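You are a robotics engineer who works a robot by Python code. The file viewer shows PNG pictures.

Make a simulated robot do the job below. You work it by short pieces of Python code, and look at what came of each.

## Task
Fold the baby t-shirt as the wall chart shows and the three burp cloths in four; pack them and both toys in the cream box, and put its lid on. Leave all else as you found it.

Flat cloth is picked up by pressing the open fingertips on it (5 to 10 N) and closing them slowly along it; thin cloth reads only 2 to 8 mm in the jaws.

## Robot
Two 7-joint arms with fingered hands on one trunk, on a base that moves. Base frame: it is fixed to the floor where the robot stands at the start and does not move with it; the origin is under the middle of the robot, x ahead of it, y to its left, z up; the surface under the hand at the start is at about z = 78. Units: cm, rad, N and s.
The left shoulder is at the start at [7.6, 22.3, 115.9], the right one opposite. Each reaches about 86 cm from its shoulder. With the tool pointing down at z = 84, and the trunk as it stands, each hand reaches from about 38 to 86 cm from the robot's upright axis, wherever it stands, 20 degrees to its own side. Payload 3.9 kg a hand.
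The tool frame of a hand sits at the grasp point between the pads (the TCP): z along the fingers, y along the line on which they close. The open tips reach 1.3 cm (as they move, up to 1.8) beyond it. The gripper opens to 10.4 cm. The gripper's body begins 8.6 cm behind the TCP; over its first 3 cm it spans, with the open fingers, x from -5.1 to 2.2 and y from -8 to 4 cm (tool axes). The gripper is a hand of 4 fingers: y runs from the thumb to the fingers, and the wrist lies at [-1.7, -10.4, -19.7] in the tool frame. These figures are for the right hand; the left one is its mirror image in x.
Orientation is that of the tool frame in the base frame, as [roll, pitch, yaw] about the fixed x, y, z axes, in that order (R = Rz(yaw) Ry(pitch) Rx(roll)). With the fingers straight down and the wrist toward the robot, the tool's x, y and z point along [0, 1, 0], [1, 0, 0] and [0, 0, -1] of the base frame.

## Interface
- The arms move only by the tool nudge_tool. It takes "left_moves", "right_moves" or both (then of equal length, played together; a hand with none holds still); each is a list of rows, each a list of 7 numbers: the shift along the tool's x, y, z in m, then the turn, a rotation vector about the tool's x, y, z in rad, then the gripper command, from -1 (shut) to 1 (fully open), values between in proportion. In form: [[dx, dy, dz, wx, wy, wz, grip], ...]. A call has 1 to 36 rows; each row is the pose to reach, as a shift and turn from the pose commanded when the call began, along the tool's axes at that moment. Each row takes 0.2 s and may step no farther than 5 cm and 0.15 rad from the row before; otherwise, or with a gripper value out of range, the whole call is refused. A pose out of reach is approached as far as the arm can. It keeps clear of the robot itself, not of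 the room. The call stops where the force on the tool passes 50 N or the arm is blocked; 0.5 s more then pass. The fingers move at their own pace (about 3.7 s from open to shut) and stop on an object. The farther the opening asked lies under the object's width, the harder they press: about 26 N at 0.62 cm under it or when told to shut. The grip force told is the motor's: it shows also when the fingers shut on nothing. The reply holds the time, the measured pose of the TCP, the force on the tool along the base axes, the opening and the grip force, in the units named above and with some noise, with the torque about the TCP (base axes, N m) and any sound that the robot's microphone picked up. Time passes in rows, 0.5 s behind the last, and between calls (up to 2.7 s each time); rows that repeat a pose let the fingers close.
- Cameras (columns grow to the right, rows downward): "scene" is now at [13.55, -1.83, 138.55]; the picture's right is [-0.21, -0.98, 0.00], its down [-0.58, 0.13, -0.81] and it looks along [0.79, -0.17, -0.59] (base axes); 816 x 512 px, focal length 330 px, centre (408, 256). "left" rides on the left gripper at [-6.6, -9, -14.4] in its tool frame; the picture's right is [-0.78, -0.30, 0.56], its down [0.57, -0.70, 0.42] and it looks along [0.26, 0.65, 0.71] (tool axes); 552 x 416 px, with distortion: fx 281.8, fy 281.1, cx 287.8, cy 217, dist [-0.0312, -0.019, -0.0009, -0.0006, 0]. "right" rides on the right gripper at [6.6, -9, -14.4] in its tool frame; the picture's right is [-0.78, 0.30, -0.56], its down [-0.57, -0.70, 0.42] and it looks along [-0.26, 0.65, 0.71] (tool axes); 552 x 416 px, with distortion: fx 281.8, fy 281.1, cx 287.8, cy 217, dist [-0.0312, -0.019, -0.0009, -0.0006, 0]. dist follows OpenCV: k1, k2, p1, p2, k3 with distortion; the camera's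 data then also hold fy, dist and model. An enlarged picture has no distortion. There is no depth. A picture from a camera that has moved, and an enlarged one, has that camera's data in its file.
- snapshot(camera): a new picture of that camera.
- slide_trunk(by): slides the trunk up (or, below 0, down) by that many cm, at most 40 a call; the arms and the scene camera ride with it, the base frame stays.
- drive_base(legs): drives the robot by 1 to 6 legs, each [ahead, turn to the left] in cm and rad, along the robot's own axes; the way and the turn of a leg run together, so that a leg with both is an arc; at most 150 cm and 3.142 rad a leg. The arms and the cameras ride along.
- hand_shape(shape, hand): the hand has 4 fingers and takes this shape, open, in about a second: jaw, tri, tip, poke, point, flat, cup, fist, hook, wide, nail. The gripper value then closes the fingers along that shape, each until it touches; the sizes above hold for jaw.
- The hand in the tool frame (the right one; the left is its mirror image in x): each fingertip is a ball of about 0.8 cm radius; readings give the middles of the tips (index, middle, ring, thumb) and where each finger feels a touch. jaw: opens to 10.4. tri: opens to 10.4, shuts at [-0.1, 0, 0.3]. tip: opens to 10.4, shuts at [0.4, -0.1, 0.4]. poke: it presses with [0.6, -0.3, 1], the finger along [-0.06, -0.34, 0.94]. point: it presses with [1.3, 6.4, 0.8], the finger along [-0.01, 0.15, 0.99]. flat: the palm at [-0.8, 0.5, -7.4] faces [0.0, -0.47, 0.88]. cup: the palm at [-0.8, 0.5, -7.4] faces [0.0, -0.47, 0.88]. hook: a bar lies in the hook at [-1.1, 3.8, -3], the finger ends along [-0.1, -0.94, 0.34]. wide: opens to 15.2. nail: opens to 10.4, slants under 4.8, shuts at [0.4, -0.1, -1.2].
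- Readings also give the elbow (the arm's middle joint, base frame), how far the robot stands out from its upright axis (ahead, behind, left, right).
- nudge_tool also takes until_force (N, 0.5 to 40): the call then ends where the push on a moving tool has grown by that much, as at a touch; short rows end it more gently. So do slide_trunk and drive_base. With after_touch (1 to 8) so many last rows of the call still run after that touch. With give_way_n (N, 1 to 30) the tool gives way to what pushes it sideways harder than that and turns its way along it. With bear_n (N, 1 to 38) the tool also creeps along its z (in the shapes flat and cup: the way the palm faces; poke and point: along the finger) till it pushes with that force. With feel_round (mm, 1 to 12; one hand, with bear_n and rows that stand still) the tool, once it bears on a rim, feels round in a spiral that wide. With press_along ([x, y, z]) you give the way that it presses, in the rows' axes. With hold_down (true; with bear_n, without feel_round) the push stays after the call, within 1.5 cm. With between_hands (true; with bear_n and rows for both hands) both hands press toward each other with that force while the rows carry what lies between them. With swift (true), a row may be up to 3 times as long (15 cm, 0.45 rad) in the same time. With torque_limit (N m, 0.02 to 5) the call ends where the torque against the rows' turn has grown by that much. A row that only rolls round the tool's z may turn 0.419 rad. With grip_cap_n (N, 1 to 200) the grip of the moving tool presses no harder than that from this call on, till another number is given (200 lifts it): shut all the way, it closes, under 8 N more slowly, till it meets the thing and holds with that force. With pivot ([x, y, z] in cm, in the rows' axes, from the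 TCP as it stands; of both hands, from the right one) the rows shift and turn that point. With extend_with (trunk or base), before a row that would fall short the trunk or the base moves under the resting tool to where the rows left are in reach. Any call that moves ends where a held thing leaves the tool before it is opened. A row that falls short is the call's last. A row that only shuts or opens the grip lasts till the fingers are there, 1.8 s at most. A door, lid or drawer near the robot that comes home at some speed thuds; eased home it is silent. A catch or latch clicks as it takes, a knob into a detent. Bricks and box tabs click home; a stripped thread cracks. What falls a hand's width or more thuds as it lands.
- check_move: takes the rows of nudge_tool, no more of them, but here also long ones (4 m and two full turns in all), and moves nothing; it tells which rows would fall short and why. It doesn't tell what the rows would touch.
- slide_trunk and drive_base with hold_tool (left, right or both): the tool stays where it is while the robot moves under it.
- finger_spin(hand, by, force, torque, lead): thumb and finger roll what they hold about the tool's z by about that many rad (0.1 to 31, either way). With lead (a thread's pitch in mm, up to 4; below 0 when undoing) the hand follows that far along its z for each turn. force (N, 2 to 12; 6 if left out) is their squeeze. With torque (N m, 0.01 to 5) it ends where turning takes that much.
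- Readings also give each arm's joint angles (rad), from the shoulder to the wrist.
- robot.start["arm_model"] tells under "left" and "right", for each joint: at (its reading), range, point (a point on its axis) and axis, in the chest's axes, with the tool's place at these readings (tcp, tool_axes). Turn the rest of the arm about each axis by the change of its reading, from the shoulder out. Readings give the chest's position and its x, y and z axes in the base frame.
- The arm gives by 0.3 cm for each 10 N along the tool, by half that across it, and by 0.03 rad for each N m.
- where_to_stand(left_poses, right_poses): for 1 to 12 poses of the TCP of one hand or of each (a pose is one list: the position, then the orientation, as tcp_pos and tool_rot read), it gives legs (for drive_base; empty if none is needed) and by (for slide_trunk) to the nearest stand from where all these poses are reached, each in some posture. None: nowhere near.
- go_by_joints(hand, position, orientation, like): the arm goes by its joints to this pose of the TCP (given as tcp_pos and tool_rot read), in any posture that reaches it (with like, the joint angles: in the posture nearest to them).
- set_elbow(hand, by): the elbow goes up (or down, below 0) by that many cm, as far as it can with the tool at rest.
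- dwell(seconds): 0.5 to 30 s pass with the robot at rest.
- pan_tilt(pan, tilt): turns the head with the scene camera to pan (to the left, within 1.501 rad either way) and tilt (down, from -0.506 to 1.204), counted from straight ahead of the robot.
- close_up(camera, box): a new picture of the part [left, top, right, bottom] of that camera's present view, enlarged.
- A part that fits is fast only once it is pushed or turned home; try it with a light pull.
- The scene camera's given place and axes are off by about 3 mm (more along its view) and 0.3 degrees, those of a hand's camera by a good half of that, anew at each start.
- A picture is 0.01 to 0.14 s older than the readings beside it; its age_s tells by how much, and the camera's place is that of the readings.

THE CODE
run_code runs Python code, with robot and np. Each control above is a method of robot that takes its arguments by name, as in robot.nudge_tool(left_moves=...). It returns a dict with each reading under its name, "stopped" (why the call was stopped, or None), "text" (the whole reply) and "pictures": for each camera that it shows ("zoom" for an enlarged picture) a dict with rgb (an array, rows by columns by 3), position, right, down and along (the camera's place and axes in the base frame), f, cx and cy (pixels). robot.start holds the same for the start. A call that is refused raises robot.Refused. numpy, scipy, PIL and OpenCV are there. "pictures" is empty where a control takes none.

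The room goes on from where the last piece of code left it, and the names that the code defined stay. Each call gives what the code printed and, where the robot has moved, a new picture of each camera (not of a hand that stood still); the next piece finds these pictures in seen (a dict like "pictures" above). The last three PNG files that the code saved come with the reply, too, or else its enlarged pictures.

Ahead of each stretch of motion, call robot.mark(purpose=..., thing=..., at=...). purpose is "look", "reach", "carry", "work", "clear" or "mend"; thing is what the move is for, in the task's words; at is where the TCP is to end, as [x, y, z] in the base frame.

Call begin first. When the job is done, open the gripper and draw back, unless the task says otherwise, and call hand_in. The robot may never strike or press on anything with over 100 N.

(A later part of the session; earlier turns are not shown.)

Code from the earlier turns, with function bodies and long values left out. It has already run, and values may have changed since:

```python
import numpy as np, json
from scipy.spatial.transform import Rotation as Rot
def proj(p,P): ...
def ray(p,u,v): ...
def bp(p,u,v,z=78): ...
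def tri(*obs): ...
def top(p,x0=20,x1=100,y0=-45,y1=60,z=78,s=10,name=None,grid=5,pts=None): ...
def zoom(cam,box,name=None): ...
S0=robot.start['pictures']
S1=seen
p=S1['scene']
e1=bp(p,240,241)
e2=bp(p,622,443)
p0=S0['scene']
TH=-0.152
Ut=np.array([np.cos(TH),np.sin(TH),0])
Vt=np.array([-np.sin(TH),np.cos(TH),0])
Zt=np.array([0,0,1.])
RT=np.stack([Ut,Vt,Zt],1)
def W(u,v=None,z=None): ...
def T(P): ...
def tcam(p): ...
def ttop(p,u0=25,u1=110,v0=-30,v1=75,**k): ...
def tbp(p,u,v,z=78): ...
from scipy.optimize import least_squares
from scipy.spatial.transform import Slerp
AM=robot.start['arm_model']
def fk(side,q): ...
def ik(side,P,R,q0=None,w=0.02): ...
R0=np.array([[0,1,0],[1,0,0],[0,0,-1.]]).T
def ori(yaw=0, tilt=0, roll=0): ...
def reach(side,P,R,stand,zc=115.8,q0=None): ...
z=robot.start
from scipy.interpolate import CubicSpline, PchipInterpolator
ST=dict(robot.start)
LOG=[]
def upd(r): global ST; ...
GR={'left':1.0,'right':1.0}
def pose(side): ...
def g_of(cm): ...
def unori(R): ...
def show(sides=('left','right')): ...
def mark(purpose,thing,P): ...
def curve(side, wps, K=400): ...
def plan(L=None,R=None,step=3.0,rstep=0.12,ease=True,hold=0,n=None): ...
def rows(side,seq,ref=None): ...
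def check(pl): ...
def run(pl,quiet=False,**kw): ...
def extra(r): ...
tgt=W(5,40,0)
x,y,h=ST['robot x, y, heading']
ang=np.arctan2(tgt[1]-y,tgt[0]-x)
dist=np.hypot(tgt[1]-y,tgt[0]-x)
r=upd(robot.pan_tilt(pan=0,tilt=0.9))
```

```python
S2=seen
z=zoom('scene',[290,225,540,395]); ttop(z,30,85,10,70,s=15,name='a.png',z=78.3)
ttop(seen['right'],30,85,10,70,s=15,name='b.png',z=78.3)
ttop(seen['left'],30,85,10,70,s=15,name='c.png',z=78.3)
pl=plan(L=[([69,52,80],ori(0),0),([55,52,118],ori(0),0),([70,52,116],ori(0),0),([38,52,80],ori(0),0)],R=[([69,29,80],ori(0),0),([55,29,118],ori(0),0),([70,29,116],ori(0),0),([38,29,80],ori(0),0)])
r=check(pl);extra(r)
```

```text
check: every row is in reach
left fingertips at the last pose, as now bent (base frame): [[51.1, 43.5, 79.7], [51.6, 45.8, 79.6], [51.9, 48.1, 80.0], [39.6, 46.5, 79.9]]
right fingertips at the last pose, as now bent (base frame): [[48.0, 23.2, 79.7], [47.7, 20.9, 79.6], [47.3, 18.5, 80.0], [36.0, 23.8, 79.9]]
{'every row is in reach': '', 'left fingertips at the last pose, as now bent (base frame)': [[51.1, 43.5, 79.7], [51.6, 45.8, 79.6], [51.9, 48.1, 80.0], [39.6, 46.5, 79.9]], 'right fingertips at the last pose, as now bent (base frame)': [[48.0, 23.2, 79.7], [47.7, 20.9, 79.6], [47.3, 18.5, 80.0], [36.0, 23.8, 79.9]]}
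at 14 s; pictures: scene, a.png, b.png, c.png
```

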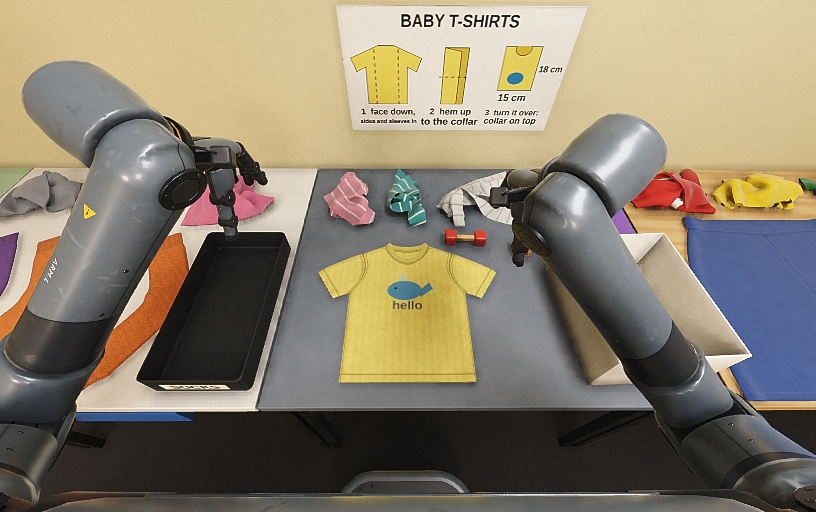

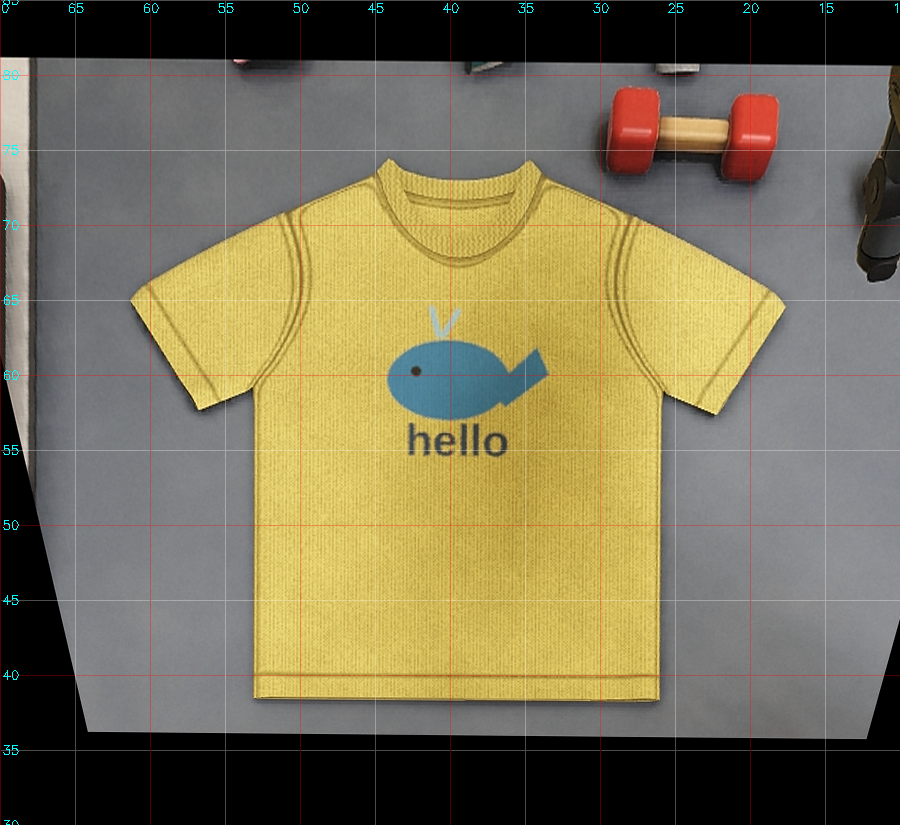

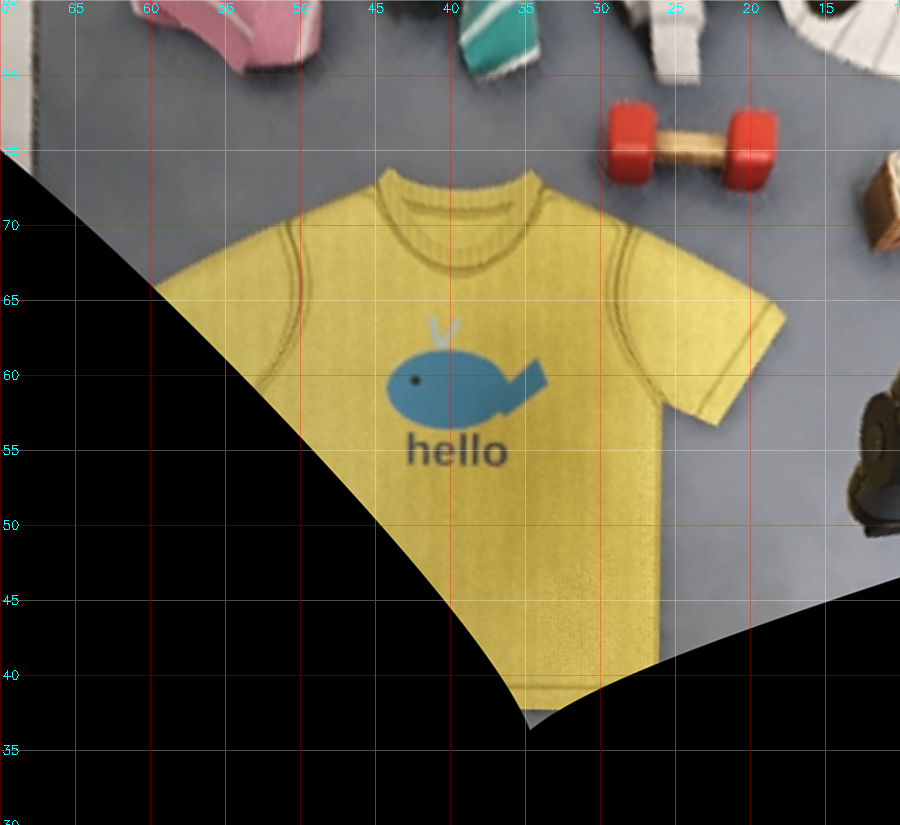

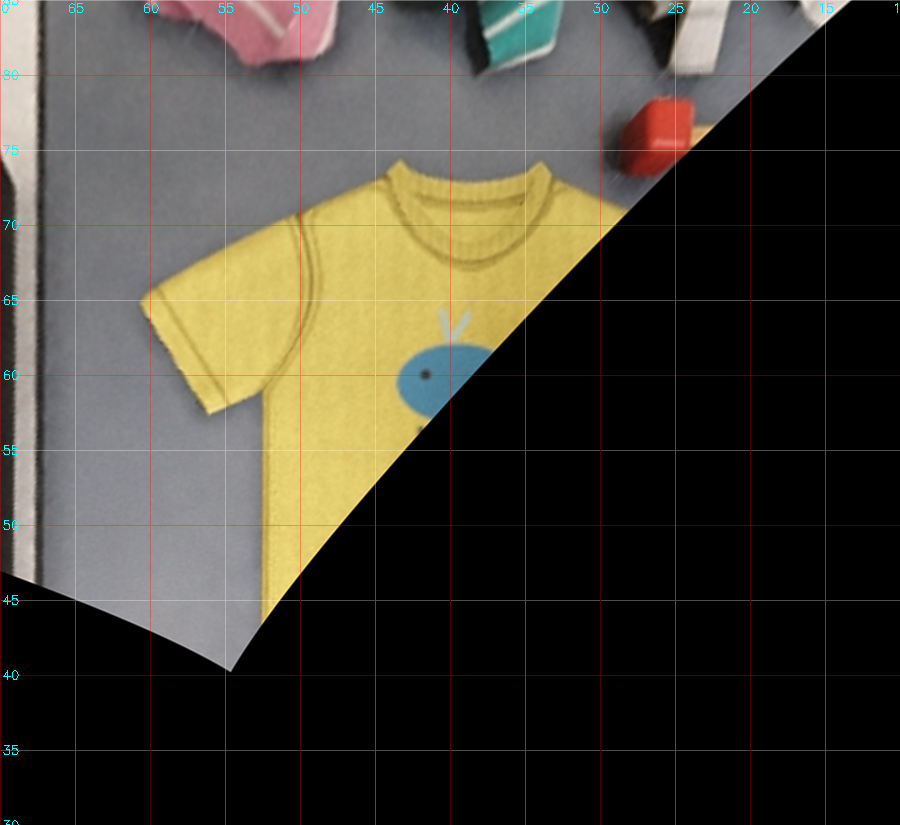

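```python
def stand(): 
    x,y,h=ST['robot x, y, heading'];q=T([x,y,0]);return (q[0],q[1],h-TH)
def sim(side,seq,st=None,zc=None,pr=True):
    st=st or stand();zc=zc or ST['chest position'][2];q=np.array(ST[side+'_joint angles']);Rb=Rot.from_euler('z',st[2]).as_matrix()
    for P,R in seq:
        q,e=reach(side,P,R,st,zc,q);pts=fk(side,q)[2]@Rb.T+[st[0],st[1],zc]
        if pr: print(side,np.round(P,0),'err',round(e,1),'elb',pts[3].round(0),'wr',pts[5].round(0),'ext',np.linalg.norm(pts[5]-pts[1]).round(1),'q',q.round(1))
for st,zc in (((4.8,39.8,0),124),((10,39.8,0),122)):
    print(st,zc)
    sim('right',[([69.3,46.9,79],ori(90)),([68,58,110],ori(90)),([68,33,80],ori(90))],st,zc)
    sim('left',[([40.3,46.9,79],ori(-90)),([39,58,110],ori(-90)),([39,33,80],ori(-90))],st,zc)
    sim('left',[([62,62,79],ori(-90)),([62,35,80],ori(-90))],st,zc)
    sim('right',[([39,55,79],ori(90)),([39,43,80],ori(90))],st,zc)
pl=plan(L=[([40.3,46.9,80],ori(-90),0),([39,58,110],ori(-90),0),([39,33,80],ori(-90),0)],R=[([69.3,46.9,80],ori(90),0),([68,58,110],ori(90),0),([68,33,80],ori(90),0)])
r=check(pl)
```

```text
(4.8, 39.8, 0) 124
right [69. 47. 79.] err 1.1 elb [ 39.  26. 113.] wr [70. 36. 99.] ext 64.4 q [ 1.1 -0.  -0.8  0.4  1.5 -1.  -1.3]
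right [ 68  58 110] err 0.0 elb [ 41.  27. 124.] wr [ 70.  48. 130.] ext 63.3 q [ 1.5  0.1 -0.8  0.7  1.5 -1.3 -0.7]
right [68 33 80] err 0.0 elb [ 37.  12. 109.] wr [ 70.  23. 100.] ext 61.8 q [ 0.9  0.4 -0.8  0.9  1.5 -1.2 -1.2]
left [40. 47. 79.] err 0.0 elb [ 14.  79. 101.] wr [42. 57. 99.] ext 39.7 q [ 0.   0.7 -0.7  2.2  1.  -1.2 -0.8]
left [ 39  58 110] err 0.0 elb [ 13.  90. 130.] wr [ 41.  68. 130.] ext 30.7 q [-0.2  1.8  0.5  2.5  2.3 -1.1 -0.8]
left [39 33 80] err 18.9 elb [ 28.  80. 138.] wr [ 37.  59. 111.] ext 30.8 q [-1.1  2.5  0.8  2.5  2.3  0.  -0.9]
left [62 62 79] err 0.0 elb [ 29.  73. 103.] wr [64. 72. 99.] ext 57.9 q [ 0.5  0.5 -0.2  1.3  1.2 -1.5 -1.4]
left [62 35 80] err 0.0 elb [ 32.  60. 102.] wr [ 64.  45. 100.] ext 58.8 q [ 0.6  0.1 -0.5  1.2  0.9 -1.3 -1. ]
right [39 55 79] err 0.0 elb [24. 14. 98.] wr [41. 45. 99.] ext 46.6 q [ 0.4  0.2 -1.1  1.8  0.6 -1.1 -0.3]
right [39 43 80] err 0.0 elb [ 20.   4. 100.] wr [ 41.  33. 100.] ext 40.4 q [ 0.2  0.6 -1.   2.1  0.8 -1.1 -0.5]
(10, 39.8, 0) 122
right [69. 47. 79.] err 0.0 elb [ 40.  21. 103.] wr [71. 36. 99.] ext 60.7 q [ 0.8  0.  -0.5  1.   1.  -1.2 -1. ]
right [ 68  58 110] err 0.0 elb [ 45.  27. 115.] wr [ 70.  48. 130.] ext 59.1 q [ 1.3 -0.1 -0.4  1.2  1.  -1.6 -0.5]
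right [68 33 80] err 0.0 elb [ 36.  13. 100.] wr [ 70.  23. 100.] ext 56.6 q [ 0.6  0.3 -0.4  1.3  1.1 -1.4 -1.1]
left [40. 47. 79.] err 0.0 elb [ 17.  82. 101.] wr [42. 57. 99.] ext 34.7 q [-0.1  0.8 -0.7  2.3  0.9 -1.1 -0.7]
left [ 39  58 110] err 2.0 elb [ 15.  90. 131.] wr [ 44.  69. 130.] ext 30.0 q [-1.1  1.8  1.4  2.5  2.5 -1.1 -0.8]
left [39 33 80] err 17.1 elb [ 34.  80. 136.] wr [ 40.  59. 109.] ext 28.7 q [-1.1  2.5  0.9  2.5  2.8 -0.  -1.4]
left [62 62 79] err 0.0 elb [29. 76. 99.] wr [64. 72. 99.] ext 52.7 q [ 0.3  0.5 -0.2  1.6  1.2 -1.5 -1.2]
left [62 35 80] err 0.0 elb [33. 63. 98.] wr [ 64.  45. 100.] ext 53.7 q [ 0.5  0.1 -0.6  1.5  0.9 -1.4 -0.9]
right [39 55 79] err 0.0 elb [28. 12. 95.] wr [41. 45. 99.] ext 42.6 q [ 0.3  0.3 -1.2  2.   0.5 -1.1 -0.2]
right [39 43 80] err 0.0 elb [24.  2. 99.] wr [ 41.  33. 100.] ext 35.6 q [ 0.2  0.7 -1.1  2.3  0.7 -1.1 -0.3]
check: right hand would fall short: row 14, 15 (row 14: the arm is stretched; short by 2.7 cm and 0.07 rad; another posture of the arm reaches the last pose; with extend_with the robot looks for a place from which the rows are in reach)
left fingertips at the last pose, as now bent (base frame): [[41.5, 21.0, 79.7], [43.8, 20.6, 79.6], [46.1, 20.2, 80.0], [44.5, 32.6, 79.9]]
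right fingertips at the last pose, as now bent (base frame): [[71.9, 28.3, 79.7], [74.2, 28.0, 79.7], [76.6, 27.7, 80.1], [71.3, 16.3, 80.0]]
at 14 s; pictures: scene
```

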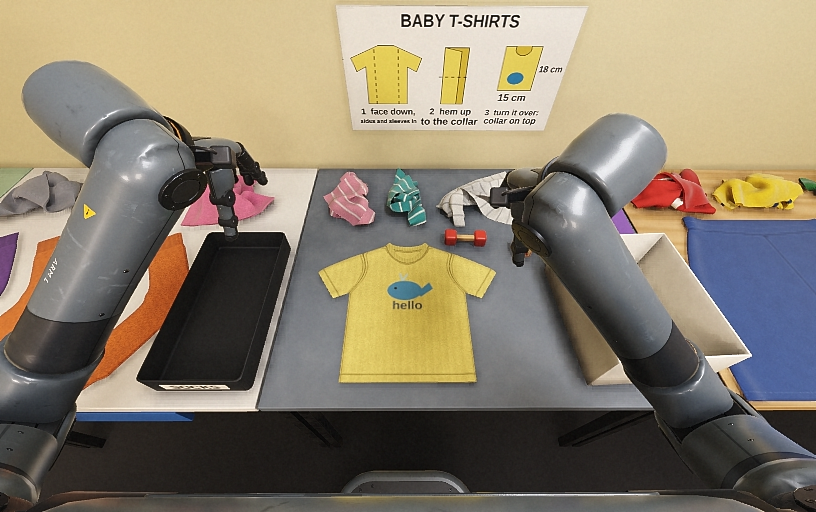

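```python
for st,zc in (((4.8,39.8,0.3),123.8),):
    print(st,zc)
    sim('right',[([69.3,46.9,79],ori(90)),([68,53,96],ori(90)),([68,59,110],ori(90)),([68,47,95],ori(90)),([68,33,80],ori(90))],st,zc)
    sim('left',[([40.3,46.9,79],ori(-90)),([39,53,96],ori(-90)),([39,59,110],ori(-90)),([39,47,95],ori(-90)),([39,33,80],ori(-90))],st,zc)
    sim('right',[([62,62,79],ori(90)),([62,35,80],ori(90))],st,zc)
    sim('left',[([39,55,79],ori(-90)),([39,43,80],ori(-90))],st,zc)
```

```text
(4.8, 39.8, 0.3) 123.8
right [69. 47. 79.] err 0.0 elb [ 39.  22. 103.] wr [71. 36. 99.] ext 59.8 q [ 0.6  0.3 -0.3  1.1  1.  -1.2 -1. ]
right [68 53 96] err 0.0 elb [ 42.  23. 106.] wr [ 70.  43. 116.] ext 55.4 q [ 0.8  0.3 -0.3  1.4  1.  -1.5 -0.7]
right [ 68  59 110] err 0.0 elb [ 46.  28. 114.] wr [ 70.  49. 130.] ext 57.1 q [ 1.1  0.2 -0.3  1.3  1.  -1.6 -0.5]
right [68 47 95] err 0.0 elb [ 41.  20. 105.] wr [ 70.  37. 115.] ext 53.6 q [ 0.7  0.4 -0.2  1.5  1.  -1.6 -0.7]
right [68 33 80] err 0.0 elb [ 36.  13. 101.] wr [ 70.  23. 100.] ext 56.4 q [ 0.4  0.5 -0.2  1.4  1.1 -1.4 -1.1]
left [40. 47. 79.] err 0.0 elb [12. 75. 98.] wr [42. 57. 99.] ext 44.8 q [ 0.3  0.4 -0.9  1.9  1.  -1.3 -0.9]
left [39 53 96] err 0.0 elb [ 13.  80. 101.] wr [ 41.  63. 116.] ext 36.1 q [ 0.4  0.6 -0.6  2.3  1.3 -1.6 -0.6]
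left [ 39  59 110] err 0.0 elb [ 18.  83. 107.] wr [ 41.  69. 130.] ext 35.7 q [ 0.6  0.7 -0.2  2.3  1.7 -1.9 -0.5]
left [39 47 95] err 0.0 elb [ 16.  79. 101.] wr [ 41.  57. 115.] ext 36.7 q [ 0.4  0.5 -0.7  2.3  1.2 -1.5 -0.5]
left [39 33 80] err 0.0 elb [17. 69. 98.] wr [ 41.  43. 100.] ext 47.1 q [ 0.4  0.2 -1.1  1.8  0.8 -1.2 -0.6]
right [62 62 79] err 0.0 elb [ 38.  28. 103.] wr [64. 52. 99.] ext 59.6 q [ 0.7  0.1 -0.6  1.1  0.9 -1.1 -0.7]
right [62 35 80] err 0.0 elb [ 32.  10. 100.] wr [ 64.  25. 100.] ext 51.4 q [ 0.2  0.5 -0.3  1.6  1.1 -1.3 -1. ]
left [39 55 79] err 0.0 elb [ 8. 78. 99.] wr [41. 65. 99.] ext 43.6 q [ 0.2  0.6 -0.7  2.   1.1 -1.4 -1. ]
left [39 43 80] err 0.0 elb [11. 72. 97.] wr [ 41.  53. 100.] ext 44.0 q [ 0.2  0.3 -0.9  2.   0.9 -1.4 -0.8]
at 14 s; pictures: none, as the robot has not moved
```

```python
mark('reach','baby t-shirt',[69.3,46.9,82])
upd(robot.drive_base(legs=[[0,0.308]]));show()
upd(robot.pan_tilt(pan=-0.25,tilt=0.92))
g=g_of(4.8)
pl=plan(L=[([41.5,50,90],ori(-80),g),([40.3,46.9,82],ori(-90),g)],R=[([67.5,46,90],ori(80),g),([69.3,46.9,82],ori(90),g)],step=3.5,rstep=0.135)
c=check(pl)
if 'every row' in c['text']:
    r=run(pl);print(ST['left_fingertips'],ST['right_fingertips'])
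```

```text
left P [ 45.59  78.39 109.62] ori [17.3  0.4  0. ] gap 10.36 gf 0.0 F [0. 0. 0.] elb [ 11.  85. 105.]
right P [ 55.29  38.24 106.12] ori [17.2 -0.   0.5] gap 10.36 gf 0.1 F [ 0.28  0.14 -0.1 ] elb [ 34.  11. 101.]
stopped None | base [ 4.48 40.07] 0.297 zc 123.79 t 15.3
check: every row is in reach
left fingertips at the last pose, as now bent (base frame): [[44.9, 34.5, 81.7], [47.1, 34.1, 81.6], [49.5, 33.7, 82.0], [47.9, 46.1, 81.9]]
right fingertips at the last pose, as now bent (base frame): [[75.3, 41.8, 81.7], [77.6, 41.6, 81.6], [80.0, 41.2, 82.0], [74.7, 29.9, 81.9]]
left P [40.34 46.83 81.98] ori [-90.    0.    0.3] gap 4.76 gf 0.1 F [0.28 0.14 0.1 ] elb [ 14.  78. 100.]
right P [69.23 46.92 81.95] ori [90.2 -0.2  0. ] gap 4.79 gf 0.0 F [0.25 0.34 0.  ] elb [ 41.  18. 105.]
stopped None | base [ 4.48 40.07] 0.297 zc 123.79 t 20.5
[[-0.98, 3.13, 0.41], [1.02, 3.19, 0.35], [3.14, 3.16, 0.09], [-0.09, -3.3, 0.32]] [[1.0, 3.01, 0.42], [-1.09, 3.12, 0.32], [-3.14, 3.25, 0.07], [0.01, -3.25, 0.36]]
at 20 s; pictures: scene, right, left
```

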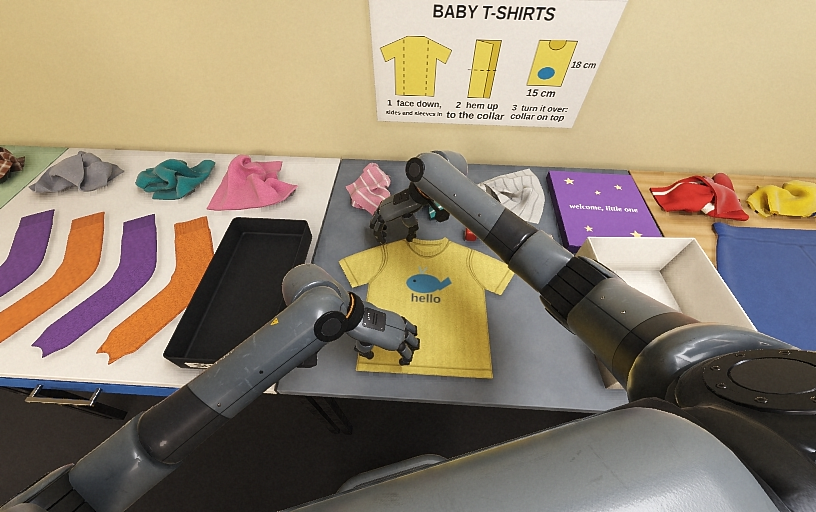

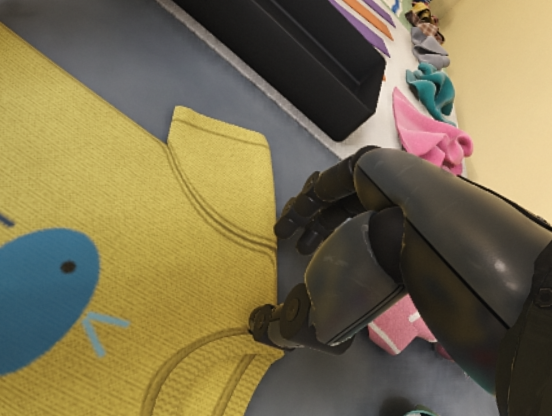

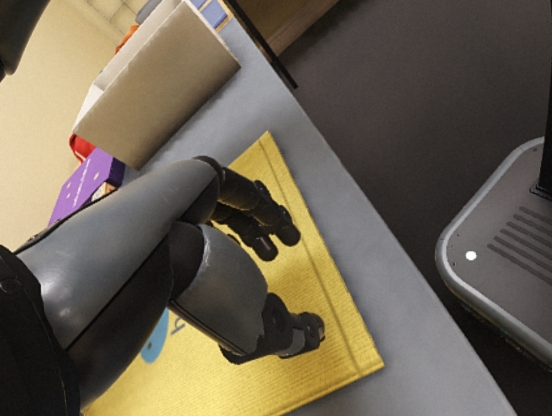

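```python
def tips(side,P=None,R=None):
    P0,R0_=pose(side);P=P0 if P is None else np.array(P);R=R0_ if R is None else R
    return np.array(ST[side+'_fingertips'])@R.T+P
ttop(seen['right'],52,82,30,68,s=22,name='a.png',z=78.6,pts=tips('right'))
ttop(seen['left'],28,58,22,60,s=22,name='b.png',z=78.6,pts=tips('left'))
ttop(seen['scene'],30,85,10,70,s=15,name='c.png',z=78.6,pts=np.r_[tips('left'),tips('right')])
```

```text
at 20 s; pictures: a.png, b.png, c.png
```

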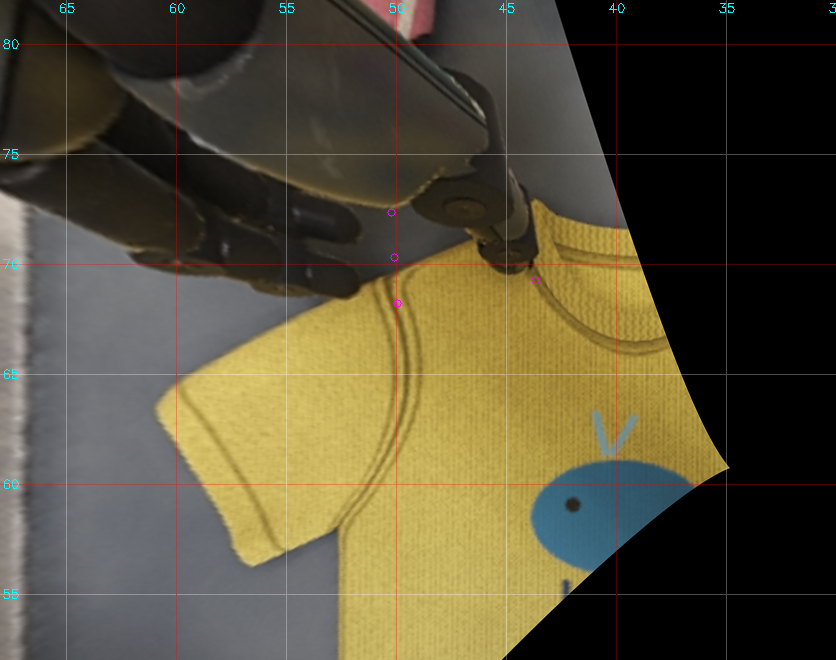

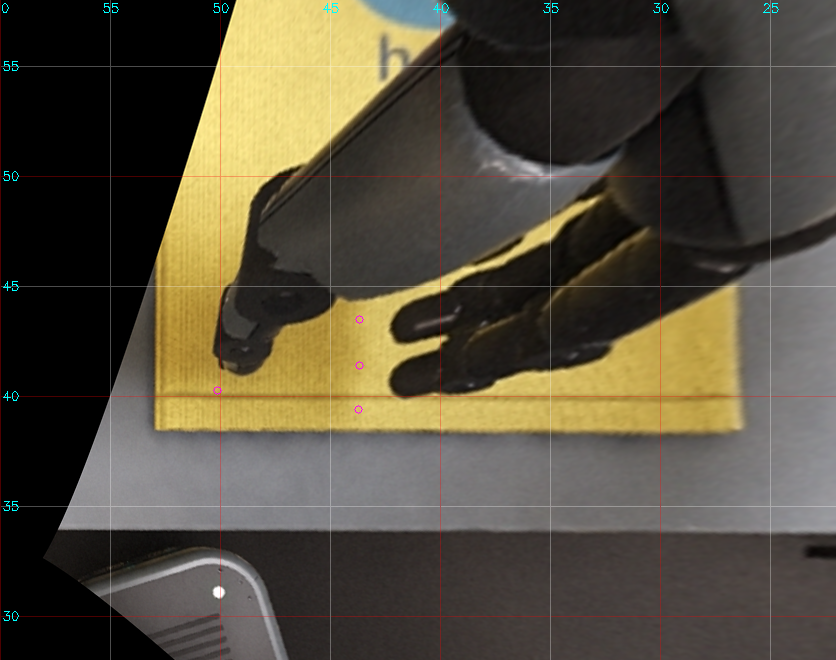

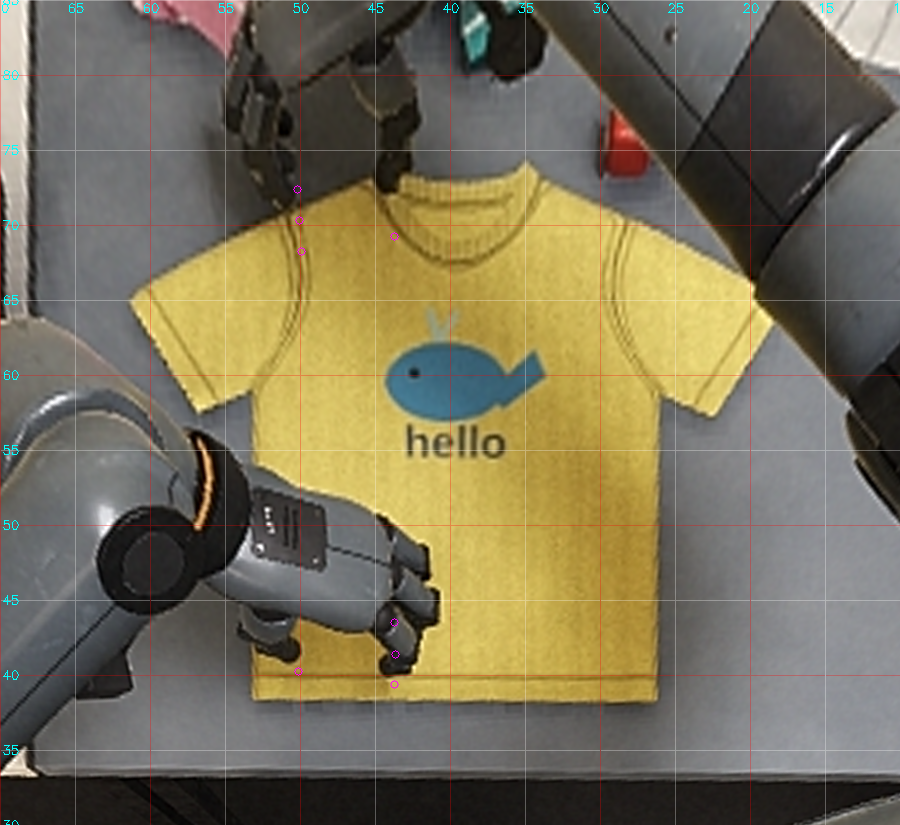

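```python
def still(sides,gs):
    return {s+'_moves':[[0,0,0,0,0,0,float(g)] for g in gs] for s in sides}
def pinch(sides,F=7,n_wait=5,n_close=10,n_hold=3,**kw):
    g0=GR[sides[0]]
    mv={s+'_moves':[[0,0,0,0,0,0,float(g)] for g in [GR[s]]*n_wait+list(np.linspace(GR[s],-1,n_close+1)[1:])+[-1]*n_hold] for s in sides}
    r=upd(robot.nudge_tool(**mv,bear_n=F,**kw))
    for s in sides: GR[s]=-1.0
    show(sides);extra(r);return r
mark('reach','baby t-shirt',[68,46.7,79.4])
run(plan(L=[([40.4,47.2,79.9],ori(-90),None)],R=[([68.0,46.7,79.9],ori(90),None)],step=1.0))
mark('work','baby t-shirt',[68,46.7,79.4])
r=pinch(['left','right'],7,n_wait=6)
print(r['text'])
zoom('scene',[320,180,540,390],'a.png')
```

```text
left P [40.38 47.22 79.93] ori [-90.   -0.   -0.2] gap 4.76 gf 0.0 F [ 0.02 -0.1   0.  ] elb [ 13.  78. 100.]
right P [68.07 46.74 79.92] ori [90.1  0.3  0. ] gap 4.79 gf 0.2 F [ 0.1   0.02 -0.1 ] elb [ 40.  18. 104.]
stopped None | base [ 4.48 40.07] 0.297 zc 123.78 t 21.9
left P [40.31 47.13 79.29] ori [-90.    0.3  -0.1] gap 0.67 gf 26.2 F [ 0.82 -0.08  7.6 ] elb [ 13.  78. 100.]
right P [68.04 46.84 79.22] ori [90.1  0.6 -0.2] gap 0.67 gf 25.6 F [-0.13  0.18  6.4 ] elb [ 40.  18. 104.]
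stopped None | base [ 4.48 40.07] 0.297 zc 123.79 t 28.3
{'left_mean force': [0.63, -0.16, 6.23], 'right_mean force': [-0.12, 0.32, 6.11], "left joints allow a turn about the tool's z of": [3.142, -1.92], "right joints allow a turn about the tool's z of": [2.967, -0.524]}
clock: 28.3
left_tcp_pos: [46.98, 40.48, 79.29]
left_tool_rot: [3.137, 0.002, -0.152]
left_wrist_force: [0.8, -0.2, 7.6]
left_mean force: [0.63, -0.16, 6.23]
left_moment: [-0.06, 0.04, 0.0]
left_finger_gap: 0.67
left_gripper_force: 26.2
left_shape: jaw
left_fingertips: [[-0.82, 1.24, 0.32], [1.08, 1.15, 0.31], [2.97, 0.69, -0.01], [0.01, -0.29, -0.09]]
left_joint angles: [0.353, 0.527, -0.951, 1.965, 1.047, -1.218, -0.805]
left_elbow: [25.0, 75.1, 99.9]
right_tcp_pos: [74.35, 36.0, 79.22]
right_tool_rot: [3.131, 0.003, 2.991]
right_wrist_force: [-0.1, 0.2, 6.4]
right_mean force: [-0.12, 0.32, 6.11]
right_moment: [0.03, 0.03, 0.02]
right_finger_gap: 0.67
right_gripper_force: 25.6
right_shape: jaw
right_fingertips: [[0.77, 1.03, 0.25], [-1.13, 0.99, 0.31], [-3.0, 0.57, 0.03], [0.13, -0.58, 0.06]]
right_joint angles: [0.614, 0.424, -0.51, 1.211, 1.166, -1.155, -0.935]
right_elbow: [42.11, 12.09, 103.7]
left joints allow a turn about the tool's z of: [3.142, -1.92]
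right joints allow a turn about the tool's z of: [2.967, -0.524]
trunk travel left (down, up): [-69.1, 24.9]
robot x, y, heading: [10.5, 38.93, 0.145]
stands out: [68.0, 24.0, 41.0, 39.0]
chest position: [10.85, 38.62, 123.79]
chest axes: [[0.9893, 0.1462, 0.0012], [-0.1462, 0.9893, -0.0001], [-0.0012, 0.0, 1.0]]
head pan, tilt: [-0.248, 0.918]
at 28 s; pictures: scene, right, left, a.png
```

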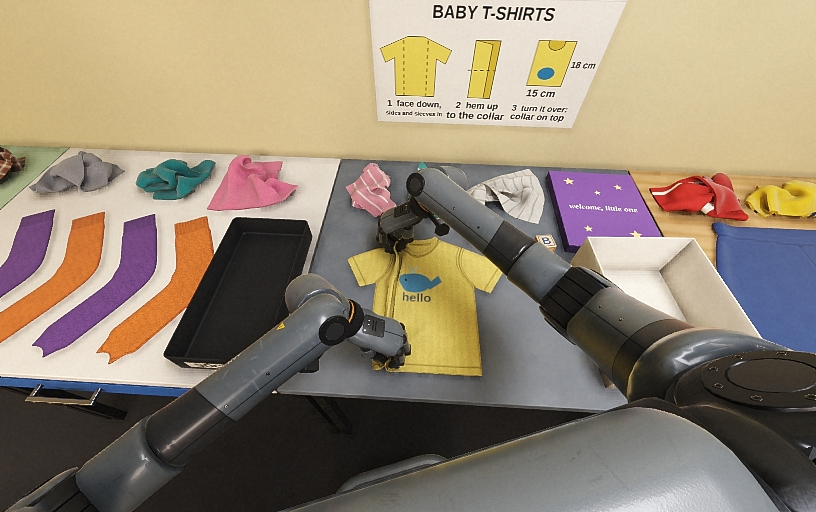

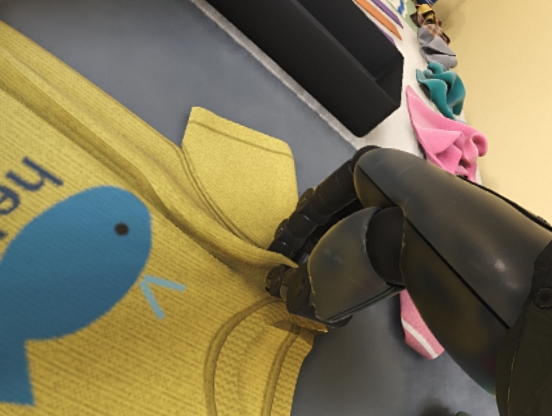

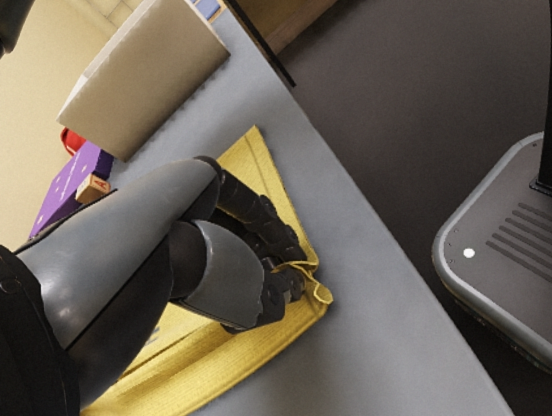

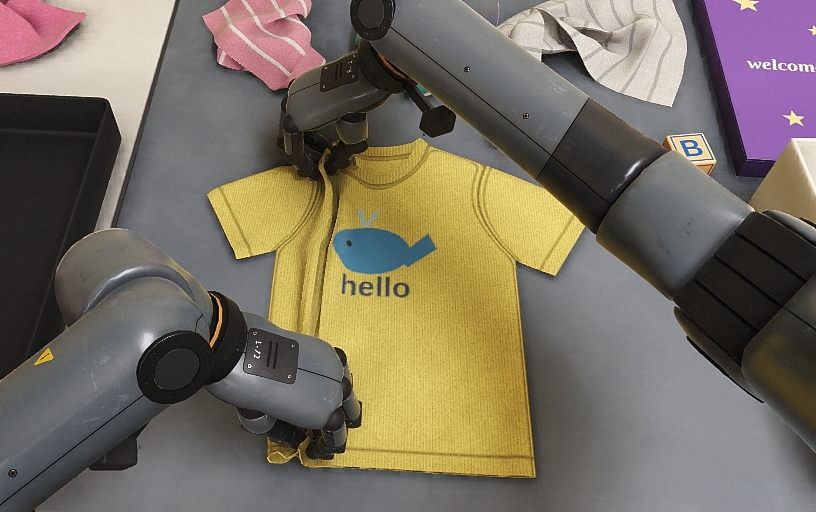

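```python
zoom('left',[240,220,360,330],'a.png');zoom('right',[200,200,360,350],'b.png');zoom('scene',[365,335,425,385],'c.png')
```

```text
at 28 s; pictures: a.png, b.png, c.png
```

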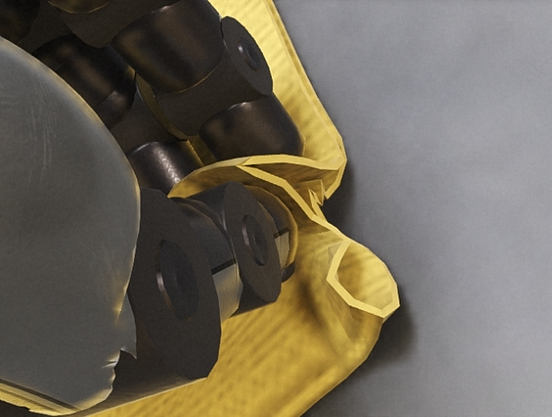

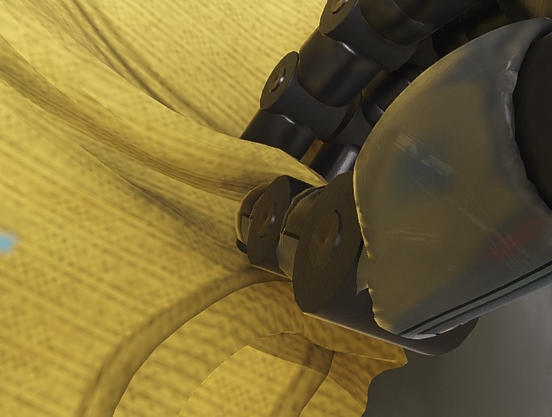

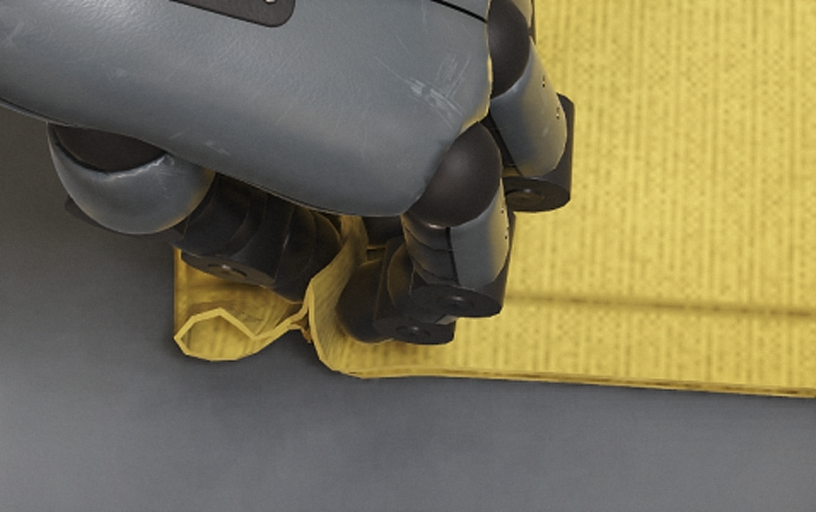

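```python
mark('work','baby t-shirt',[67.5,50,92])
r=run(plan(L=[([40.2,47.5,83],ori(-90),None),([39.5,50,92],ori(-90),None)],R=[([68.1,47.2,83],ori(90),None),([67.6,49.7,92],ori(90),None)],step=2.0))
zoom('left',[200,180,420,400],'a.png');zoom('scene',[290,150,530,400],'b.png')
```

```text
left P [39.59 49.99 91.62] ori [-89.9  -0.4  -0.1] gap 0.64 gf 26.5 F [ 0.69  0.11 -0.4 ] elb [ 14.  82. 103.]
right P [67.69 49.62 91.57] ori [89.7 -0.2  0. ] gap 0.48 gf 26.2 F [-0.69 -0.11 -0.4 ] elb [ 42.  18. 106.]
stopped None | base [ 4.48 40.07] 0.297 zc 123.79 t 30.5
at 31 s; pictures: scene, right, left, a.png, b.png
```

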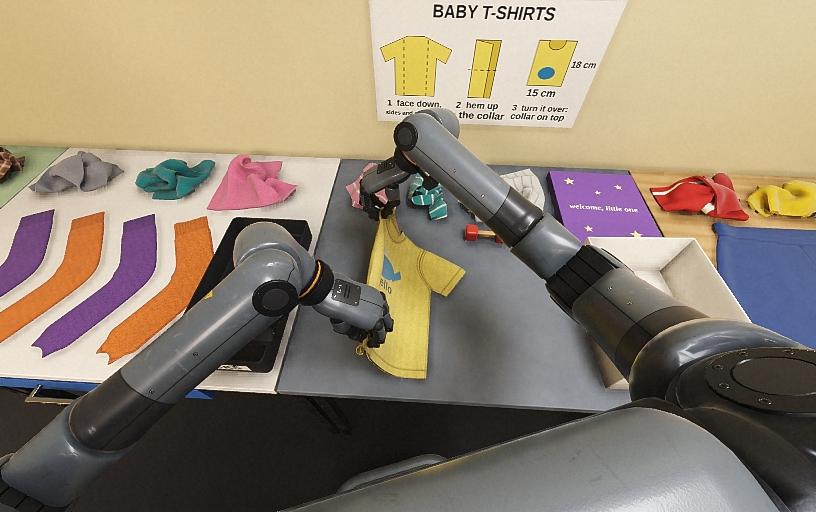

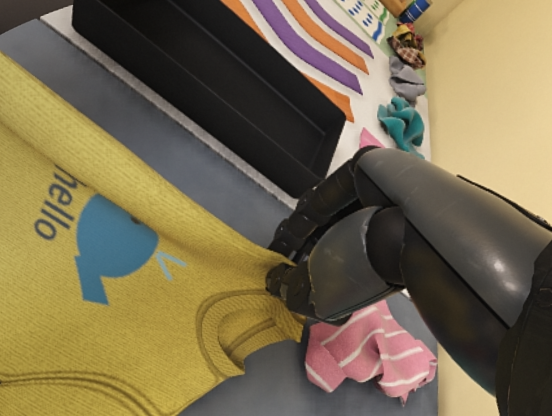

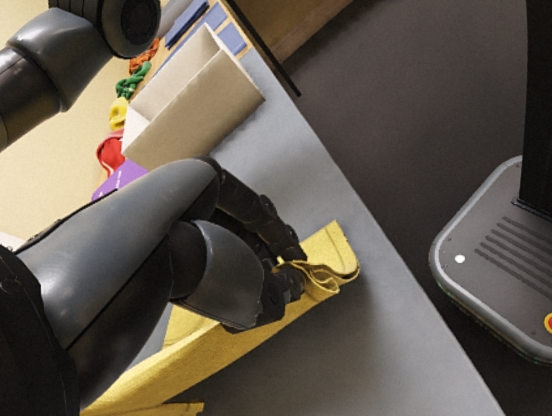

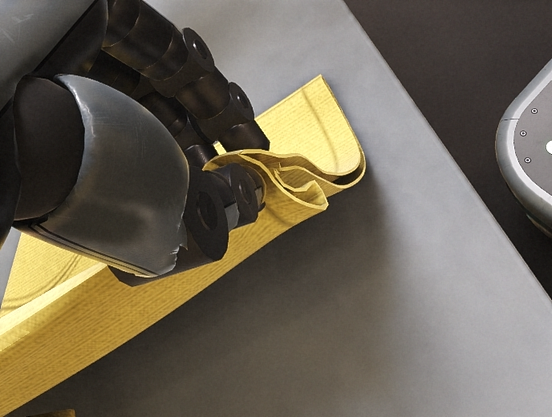

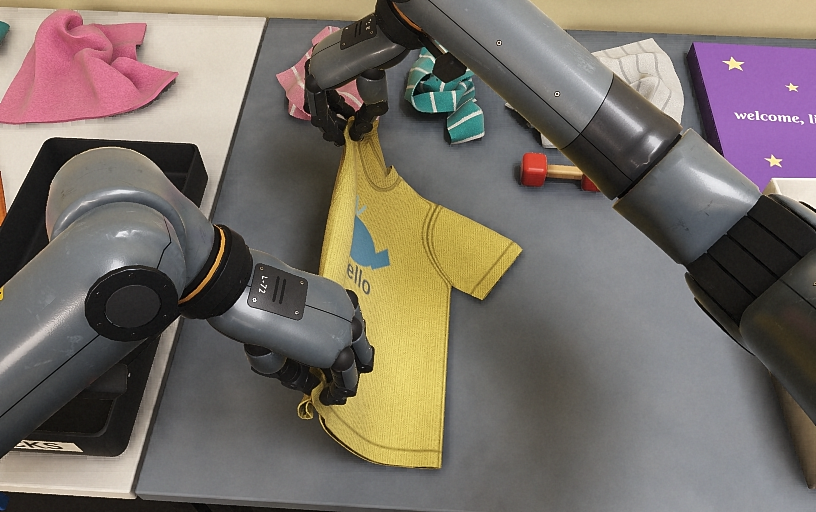

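```python
mark('work','baby t-shirt',[67.5,32.5,80.6])
path=[(56,103,0),(60,109.5,0),(57.5,108,0),(52,101.5,0),(42,90.5,5),(35.5,83,12),(32.5,80.8,15)]
pl=plan(L=[([39.4,v+0.15,z],ori(-90,-t),None) for v,z,t in path],R=[([67.5,v-0.15,z],ori(90,t),None) for v,z,t in path],step=2.2)
c=check(pl)
if 'every row' in c['text']:
    r=run(pl)
    zoom('scene',[290,190,530,400],'b.png')
```

```text
check: every row is in reach
left fingertips at the last pose, as now bent (base frame): [[42.9, 25.4, 80.2], [44.8, 25.2, 80.2], [46.7, 25.2, 80.6], [43.9, 26.6, 80.9]]
right fingertips at the last pose, as now bent (base frame): [[71.0, 23.0, 80.8], [72.8, 22.6, 80.8], [74.6, 21.8, 80.8], [71.4, 21.2, 80.6]]
left P [39.34 32.68 80.77] ori [-90.1 -14.9   0. ] gap 0.64 gf 26.0 F [0.69 0.11 0.  ] elb [ 24.  68. 102.]
right P [67.5  32.31 80.78] ori [89.9 14.6  0.2] gap 0.25 gf 26.4 F [-0.65  0.3   0.1 ] elb [ 35.  10. 102.]
stopped None | base [ 4.48 40.07] 0.297 zc 123.78 t 37.9
at 38 s; pictures: scene, right, left, b.png
```

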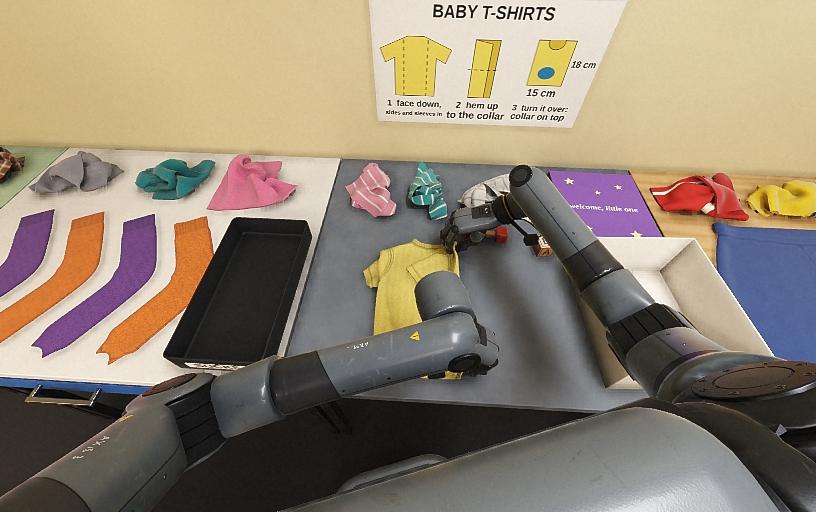

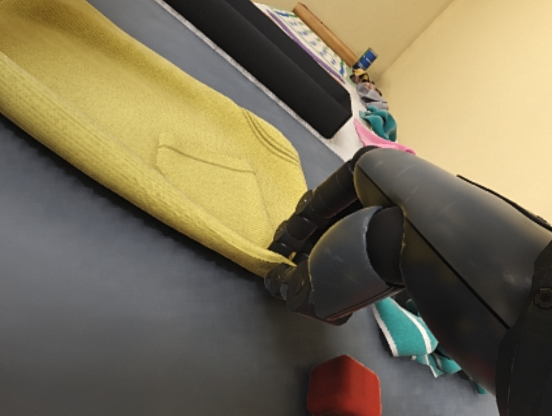

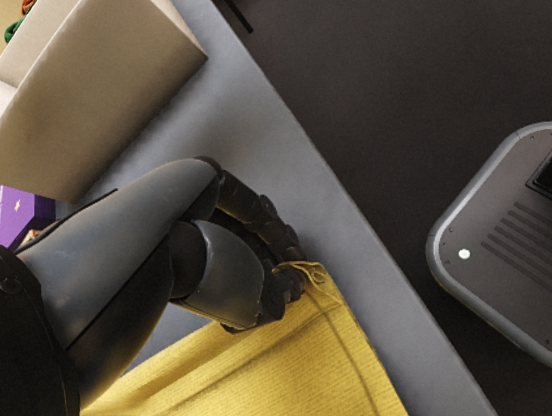

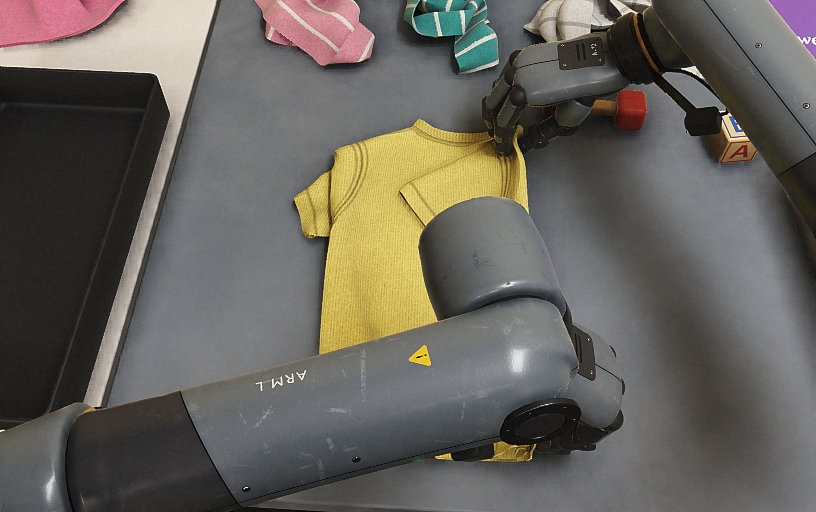

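```python
z=zoom('scene',[352,230,442,300],'a.png');zoom('right',[130,50,330,200],'b.png')
ttop(seen['scene'],30,85,10,70,s=15,name='c.png',z=78.4)
for l in LOG[-3:]: print(l['clock'],l['right_finger_gap'],l['left_finger_gap'])
print(ST['right_fingertips'],[k for k in ST if 'touch' in k])
```

```text
28.3 0.67 0.67
30.5 0.48 0.64
37.9 0.25 0.64
[[0.82, 0.98, 0.36], [-1.15, 0.97, 0.37], [-2.93, 0.42, 0.04], [0.05, -0.63, 0.29]] []
at 38 s; pictures: a.png, b.png, c.png
```

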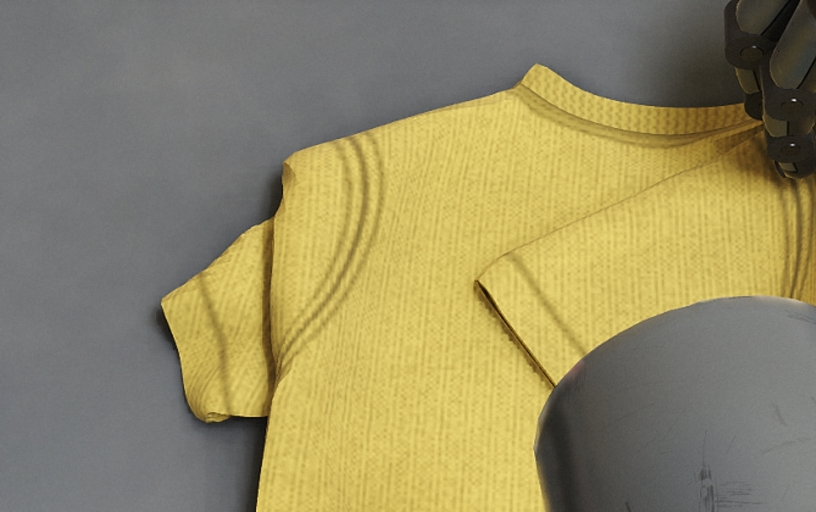

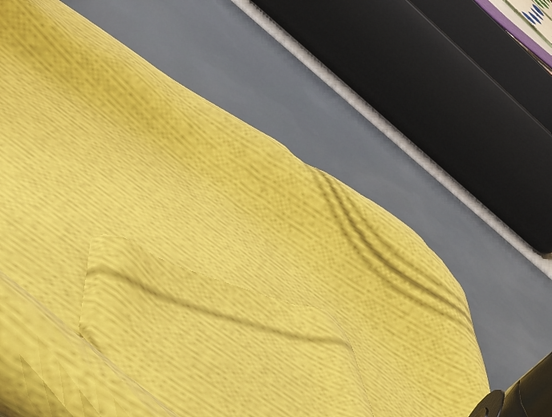

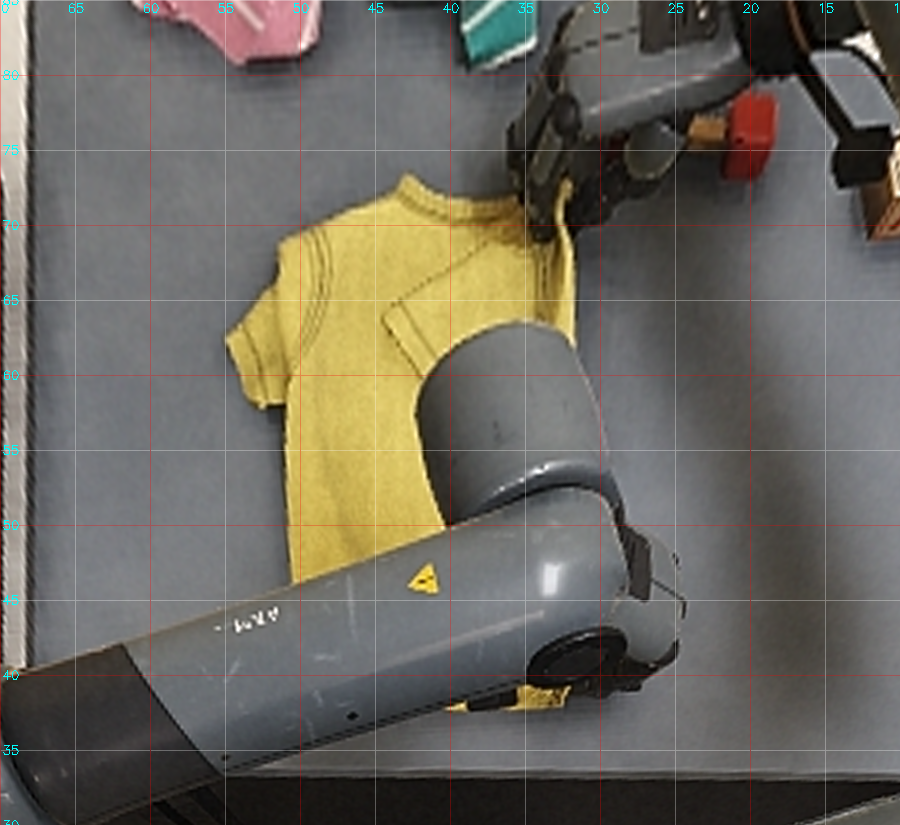

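```python
def opn(sides,cm,n=3):
    r=upd(robot.nudge_tool(**{s+'_moves':[[0,0,0,0,0,0,g_of(cm)]]*n for s in sides}))
    for s in sides: GR[s]=g_of(cm)
    return r
mark('clear','baby t-shirt',[64,48,92])
opn(['left','right'],3.2,1);show()
g=g_of(3.6)
pl=plan(L=[([39.4,32,85],ori(-90,-10),g),([39.4,38,90],ori(-90,0),g),([39.5,52,90],ori(-90),g)],R=[([67.5,31.5,85],ori(90,10),g),([66,37,90],ori(90,0),g),([62,53,90],ori(90),g)],step=3)
c=check(pl)
if 'every row' in c['text']:
    r=run(pl)
    z=zoom('scene',[310,200,530,400],'b.png');ttop(z,30,85,15,70,s=16,name='c.png',z=78.4)
```

```text
left P [39.39 32.66 80.8 ] ori [-90.1 -14.8   0. ] gap 3.28 gf 0.0 F [-0.03  0.2  -0.1 ] elb [ 24.  68. 102.]
right P [67.54 32.3  80.79] ori [89.9 15.   0.2] gap 3.14 gf 0.0 F [ 0.13 -0.18  0.3 ] elb [ 35.  10. 102.]
stopped None | base [ 4.48 40.07] 0.297 zc 123.78 t 39.0
check: every row is in reach
left fingertips at the last pose, as now bent (base frame): [[45.6, 43.2, 89.6], [47.6, 42.9, 89.6], [49.7, 42.5, 90.0], [47.3, 47.9, 89.7]]
right fingertips at the last pose, as now bent (base frame): [[68.7, 45.5, 89.5], [70.7, 45.2, 89.5], [72.7, 44.9, 89.9], [68.8, 40.6, 89.7]]
left P [39.42 51.98 90.04] ori [-90.1   0.    0.2] gap 3.61 gf 0.0 F [0.1  0.02 0.  ] elb [ 14.  84. 105.]
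right P [61.87 53.08 89.96] ori [90.1 -0.4 -0.2] gap 3.5 gf 0.0 F [ 0.2   0.03 -0.2 ] elb [ 40.  18. 103.]
stopped None | base [ 4.48 40.07] 0.297 zc 123.8 t 41.9
at 42 s; pictures: scene, right, left, b.png, c.png
```

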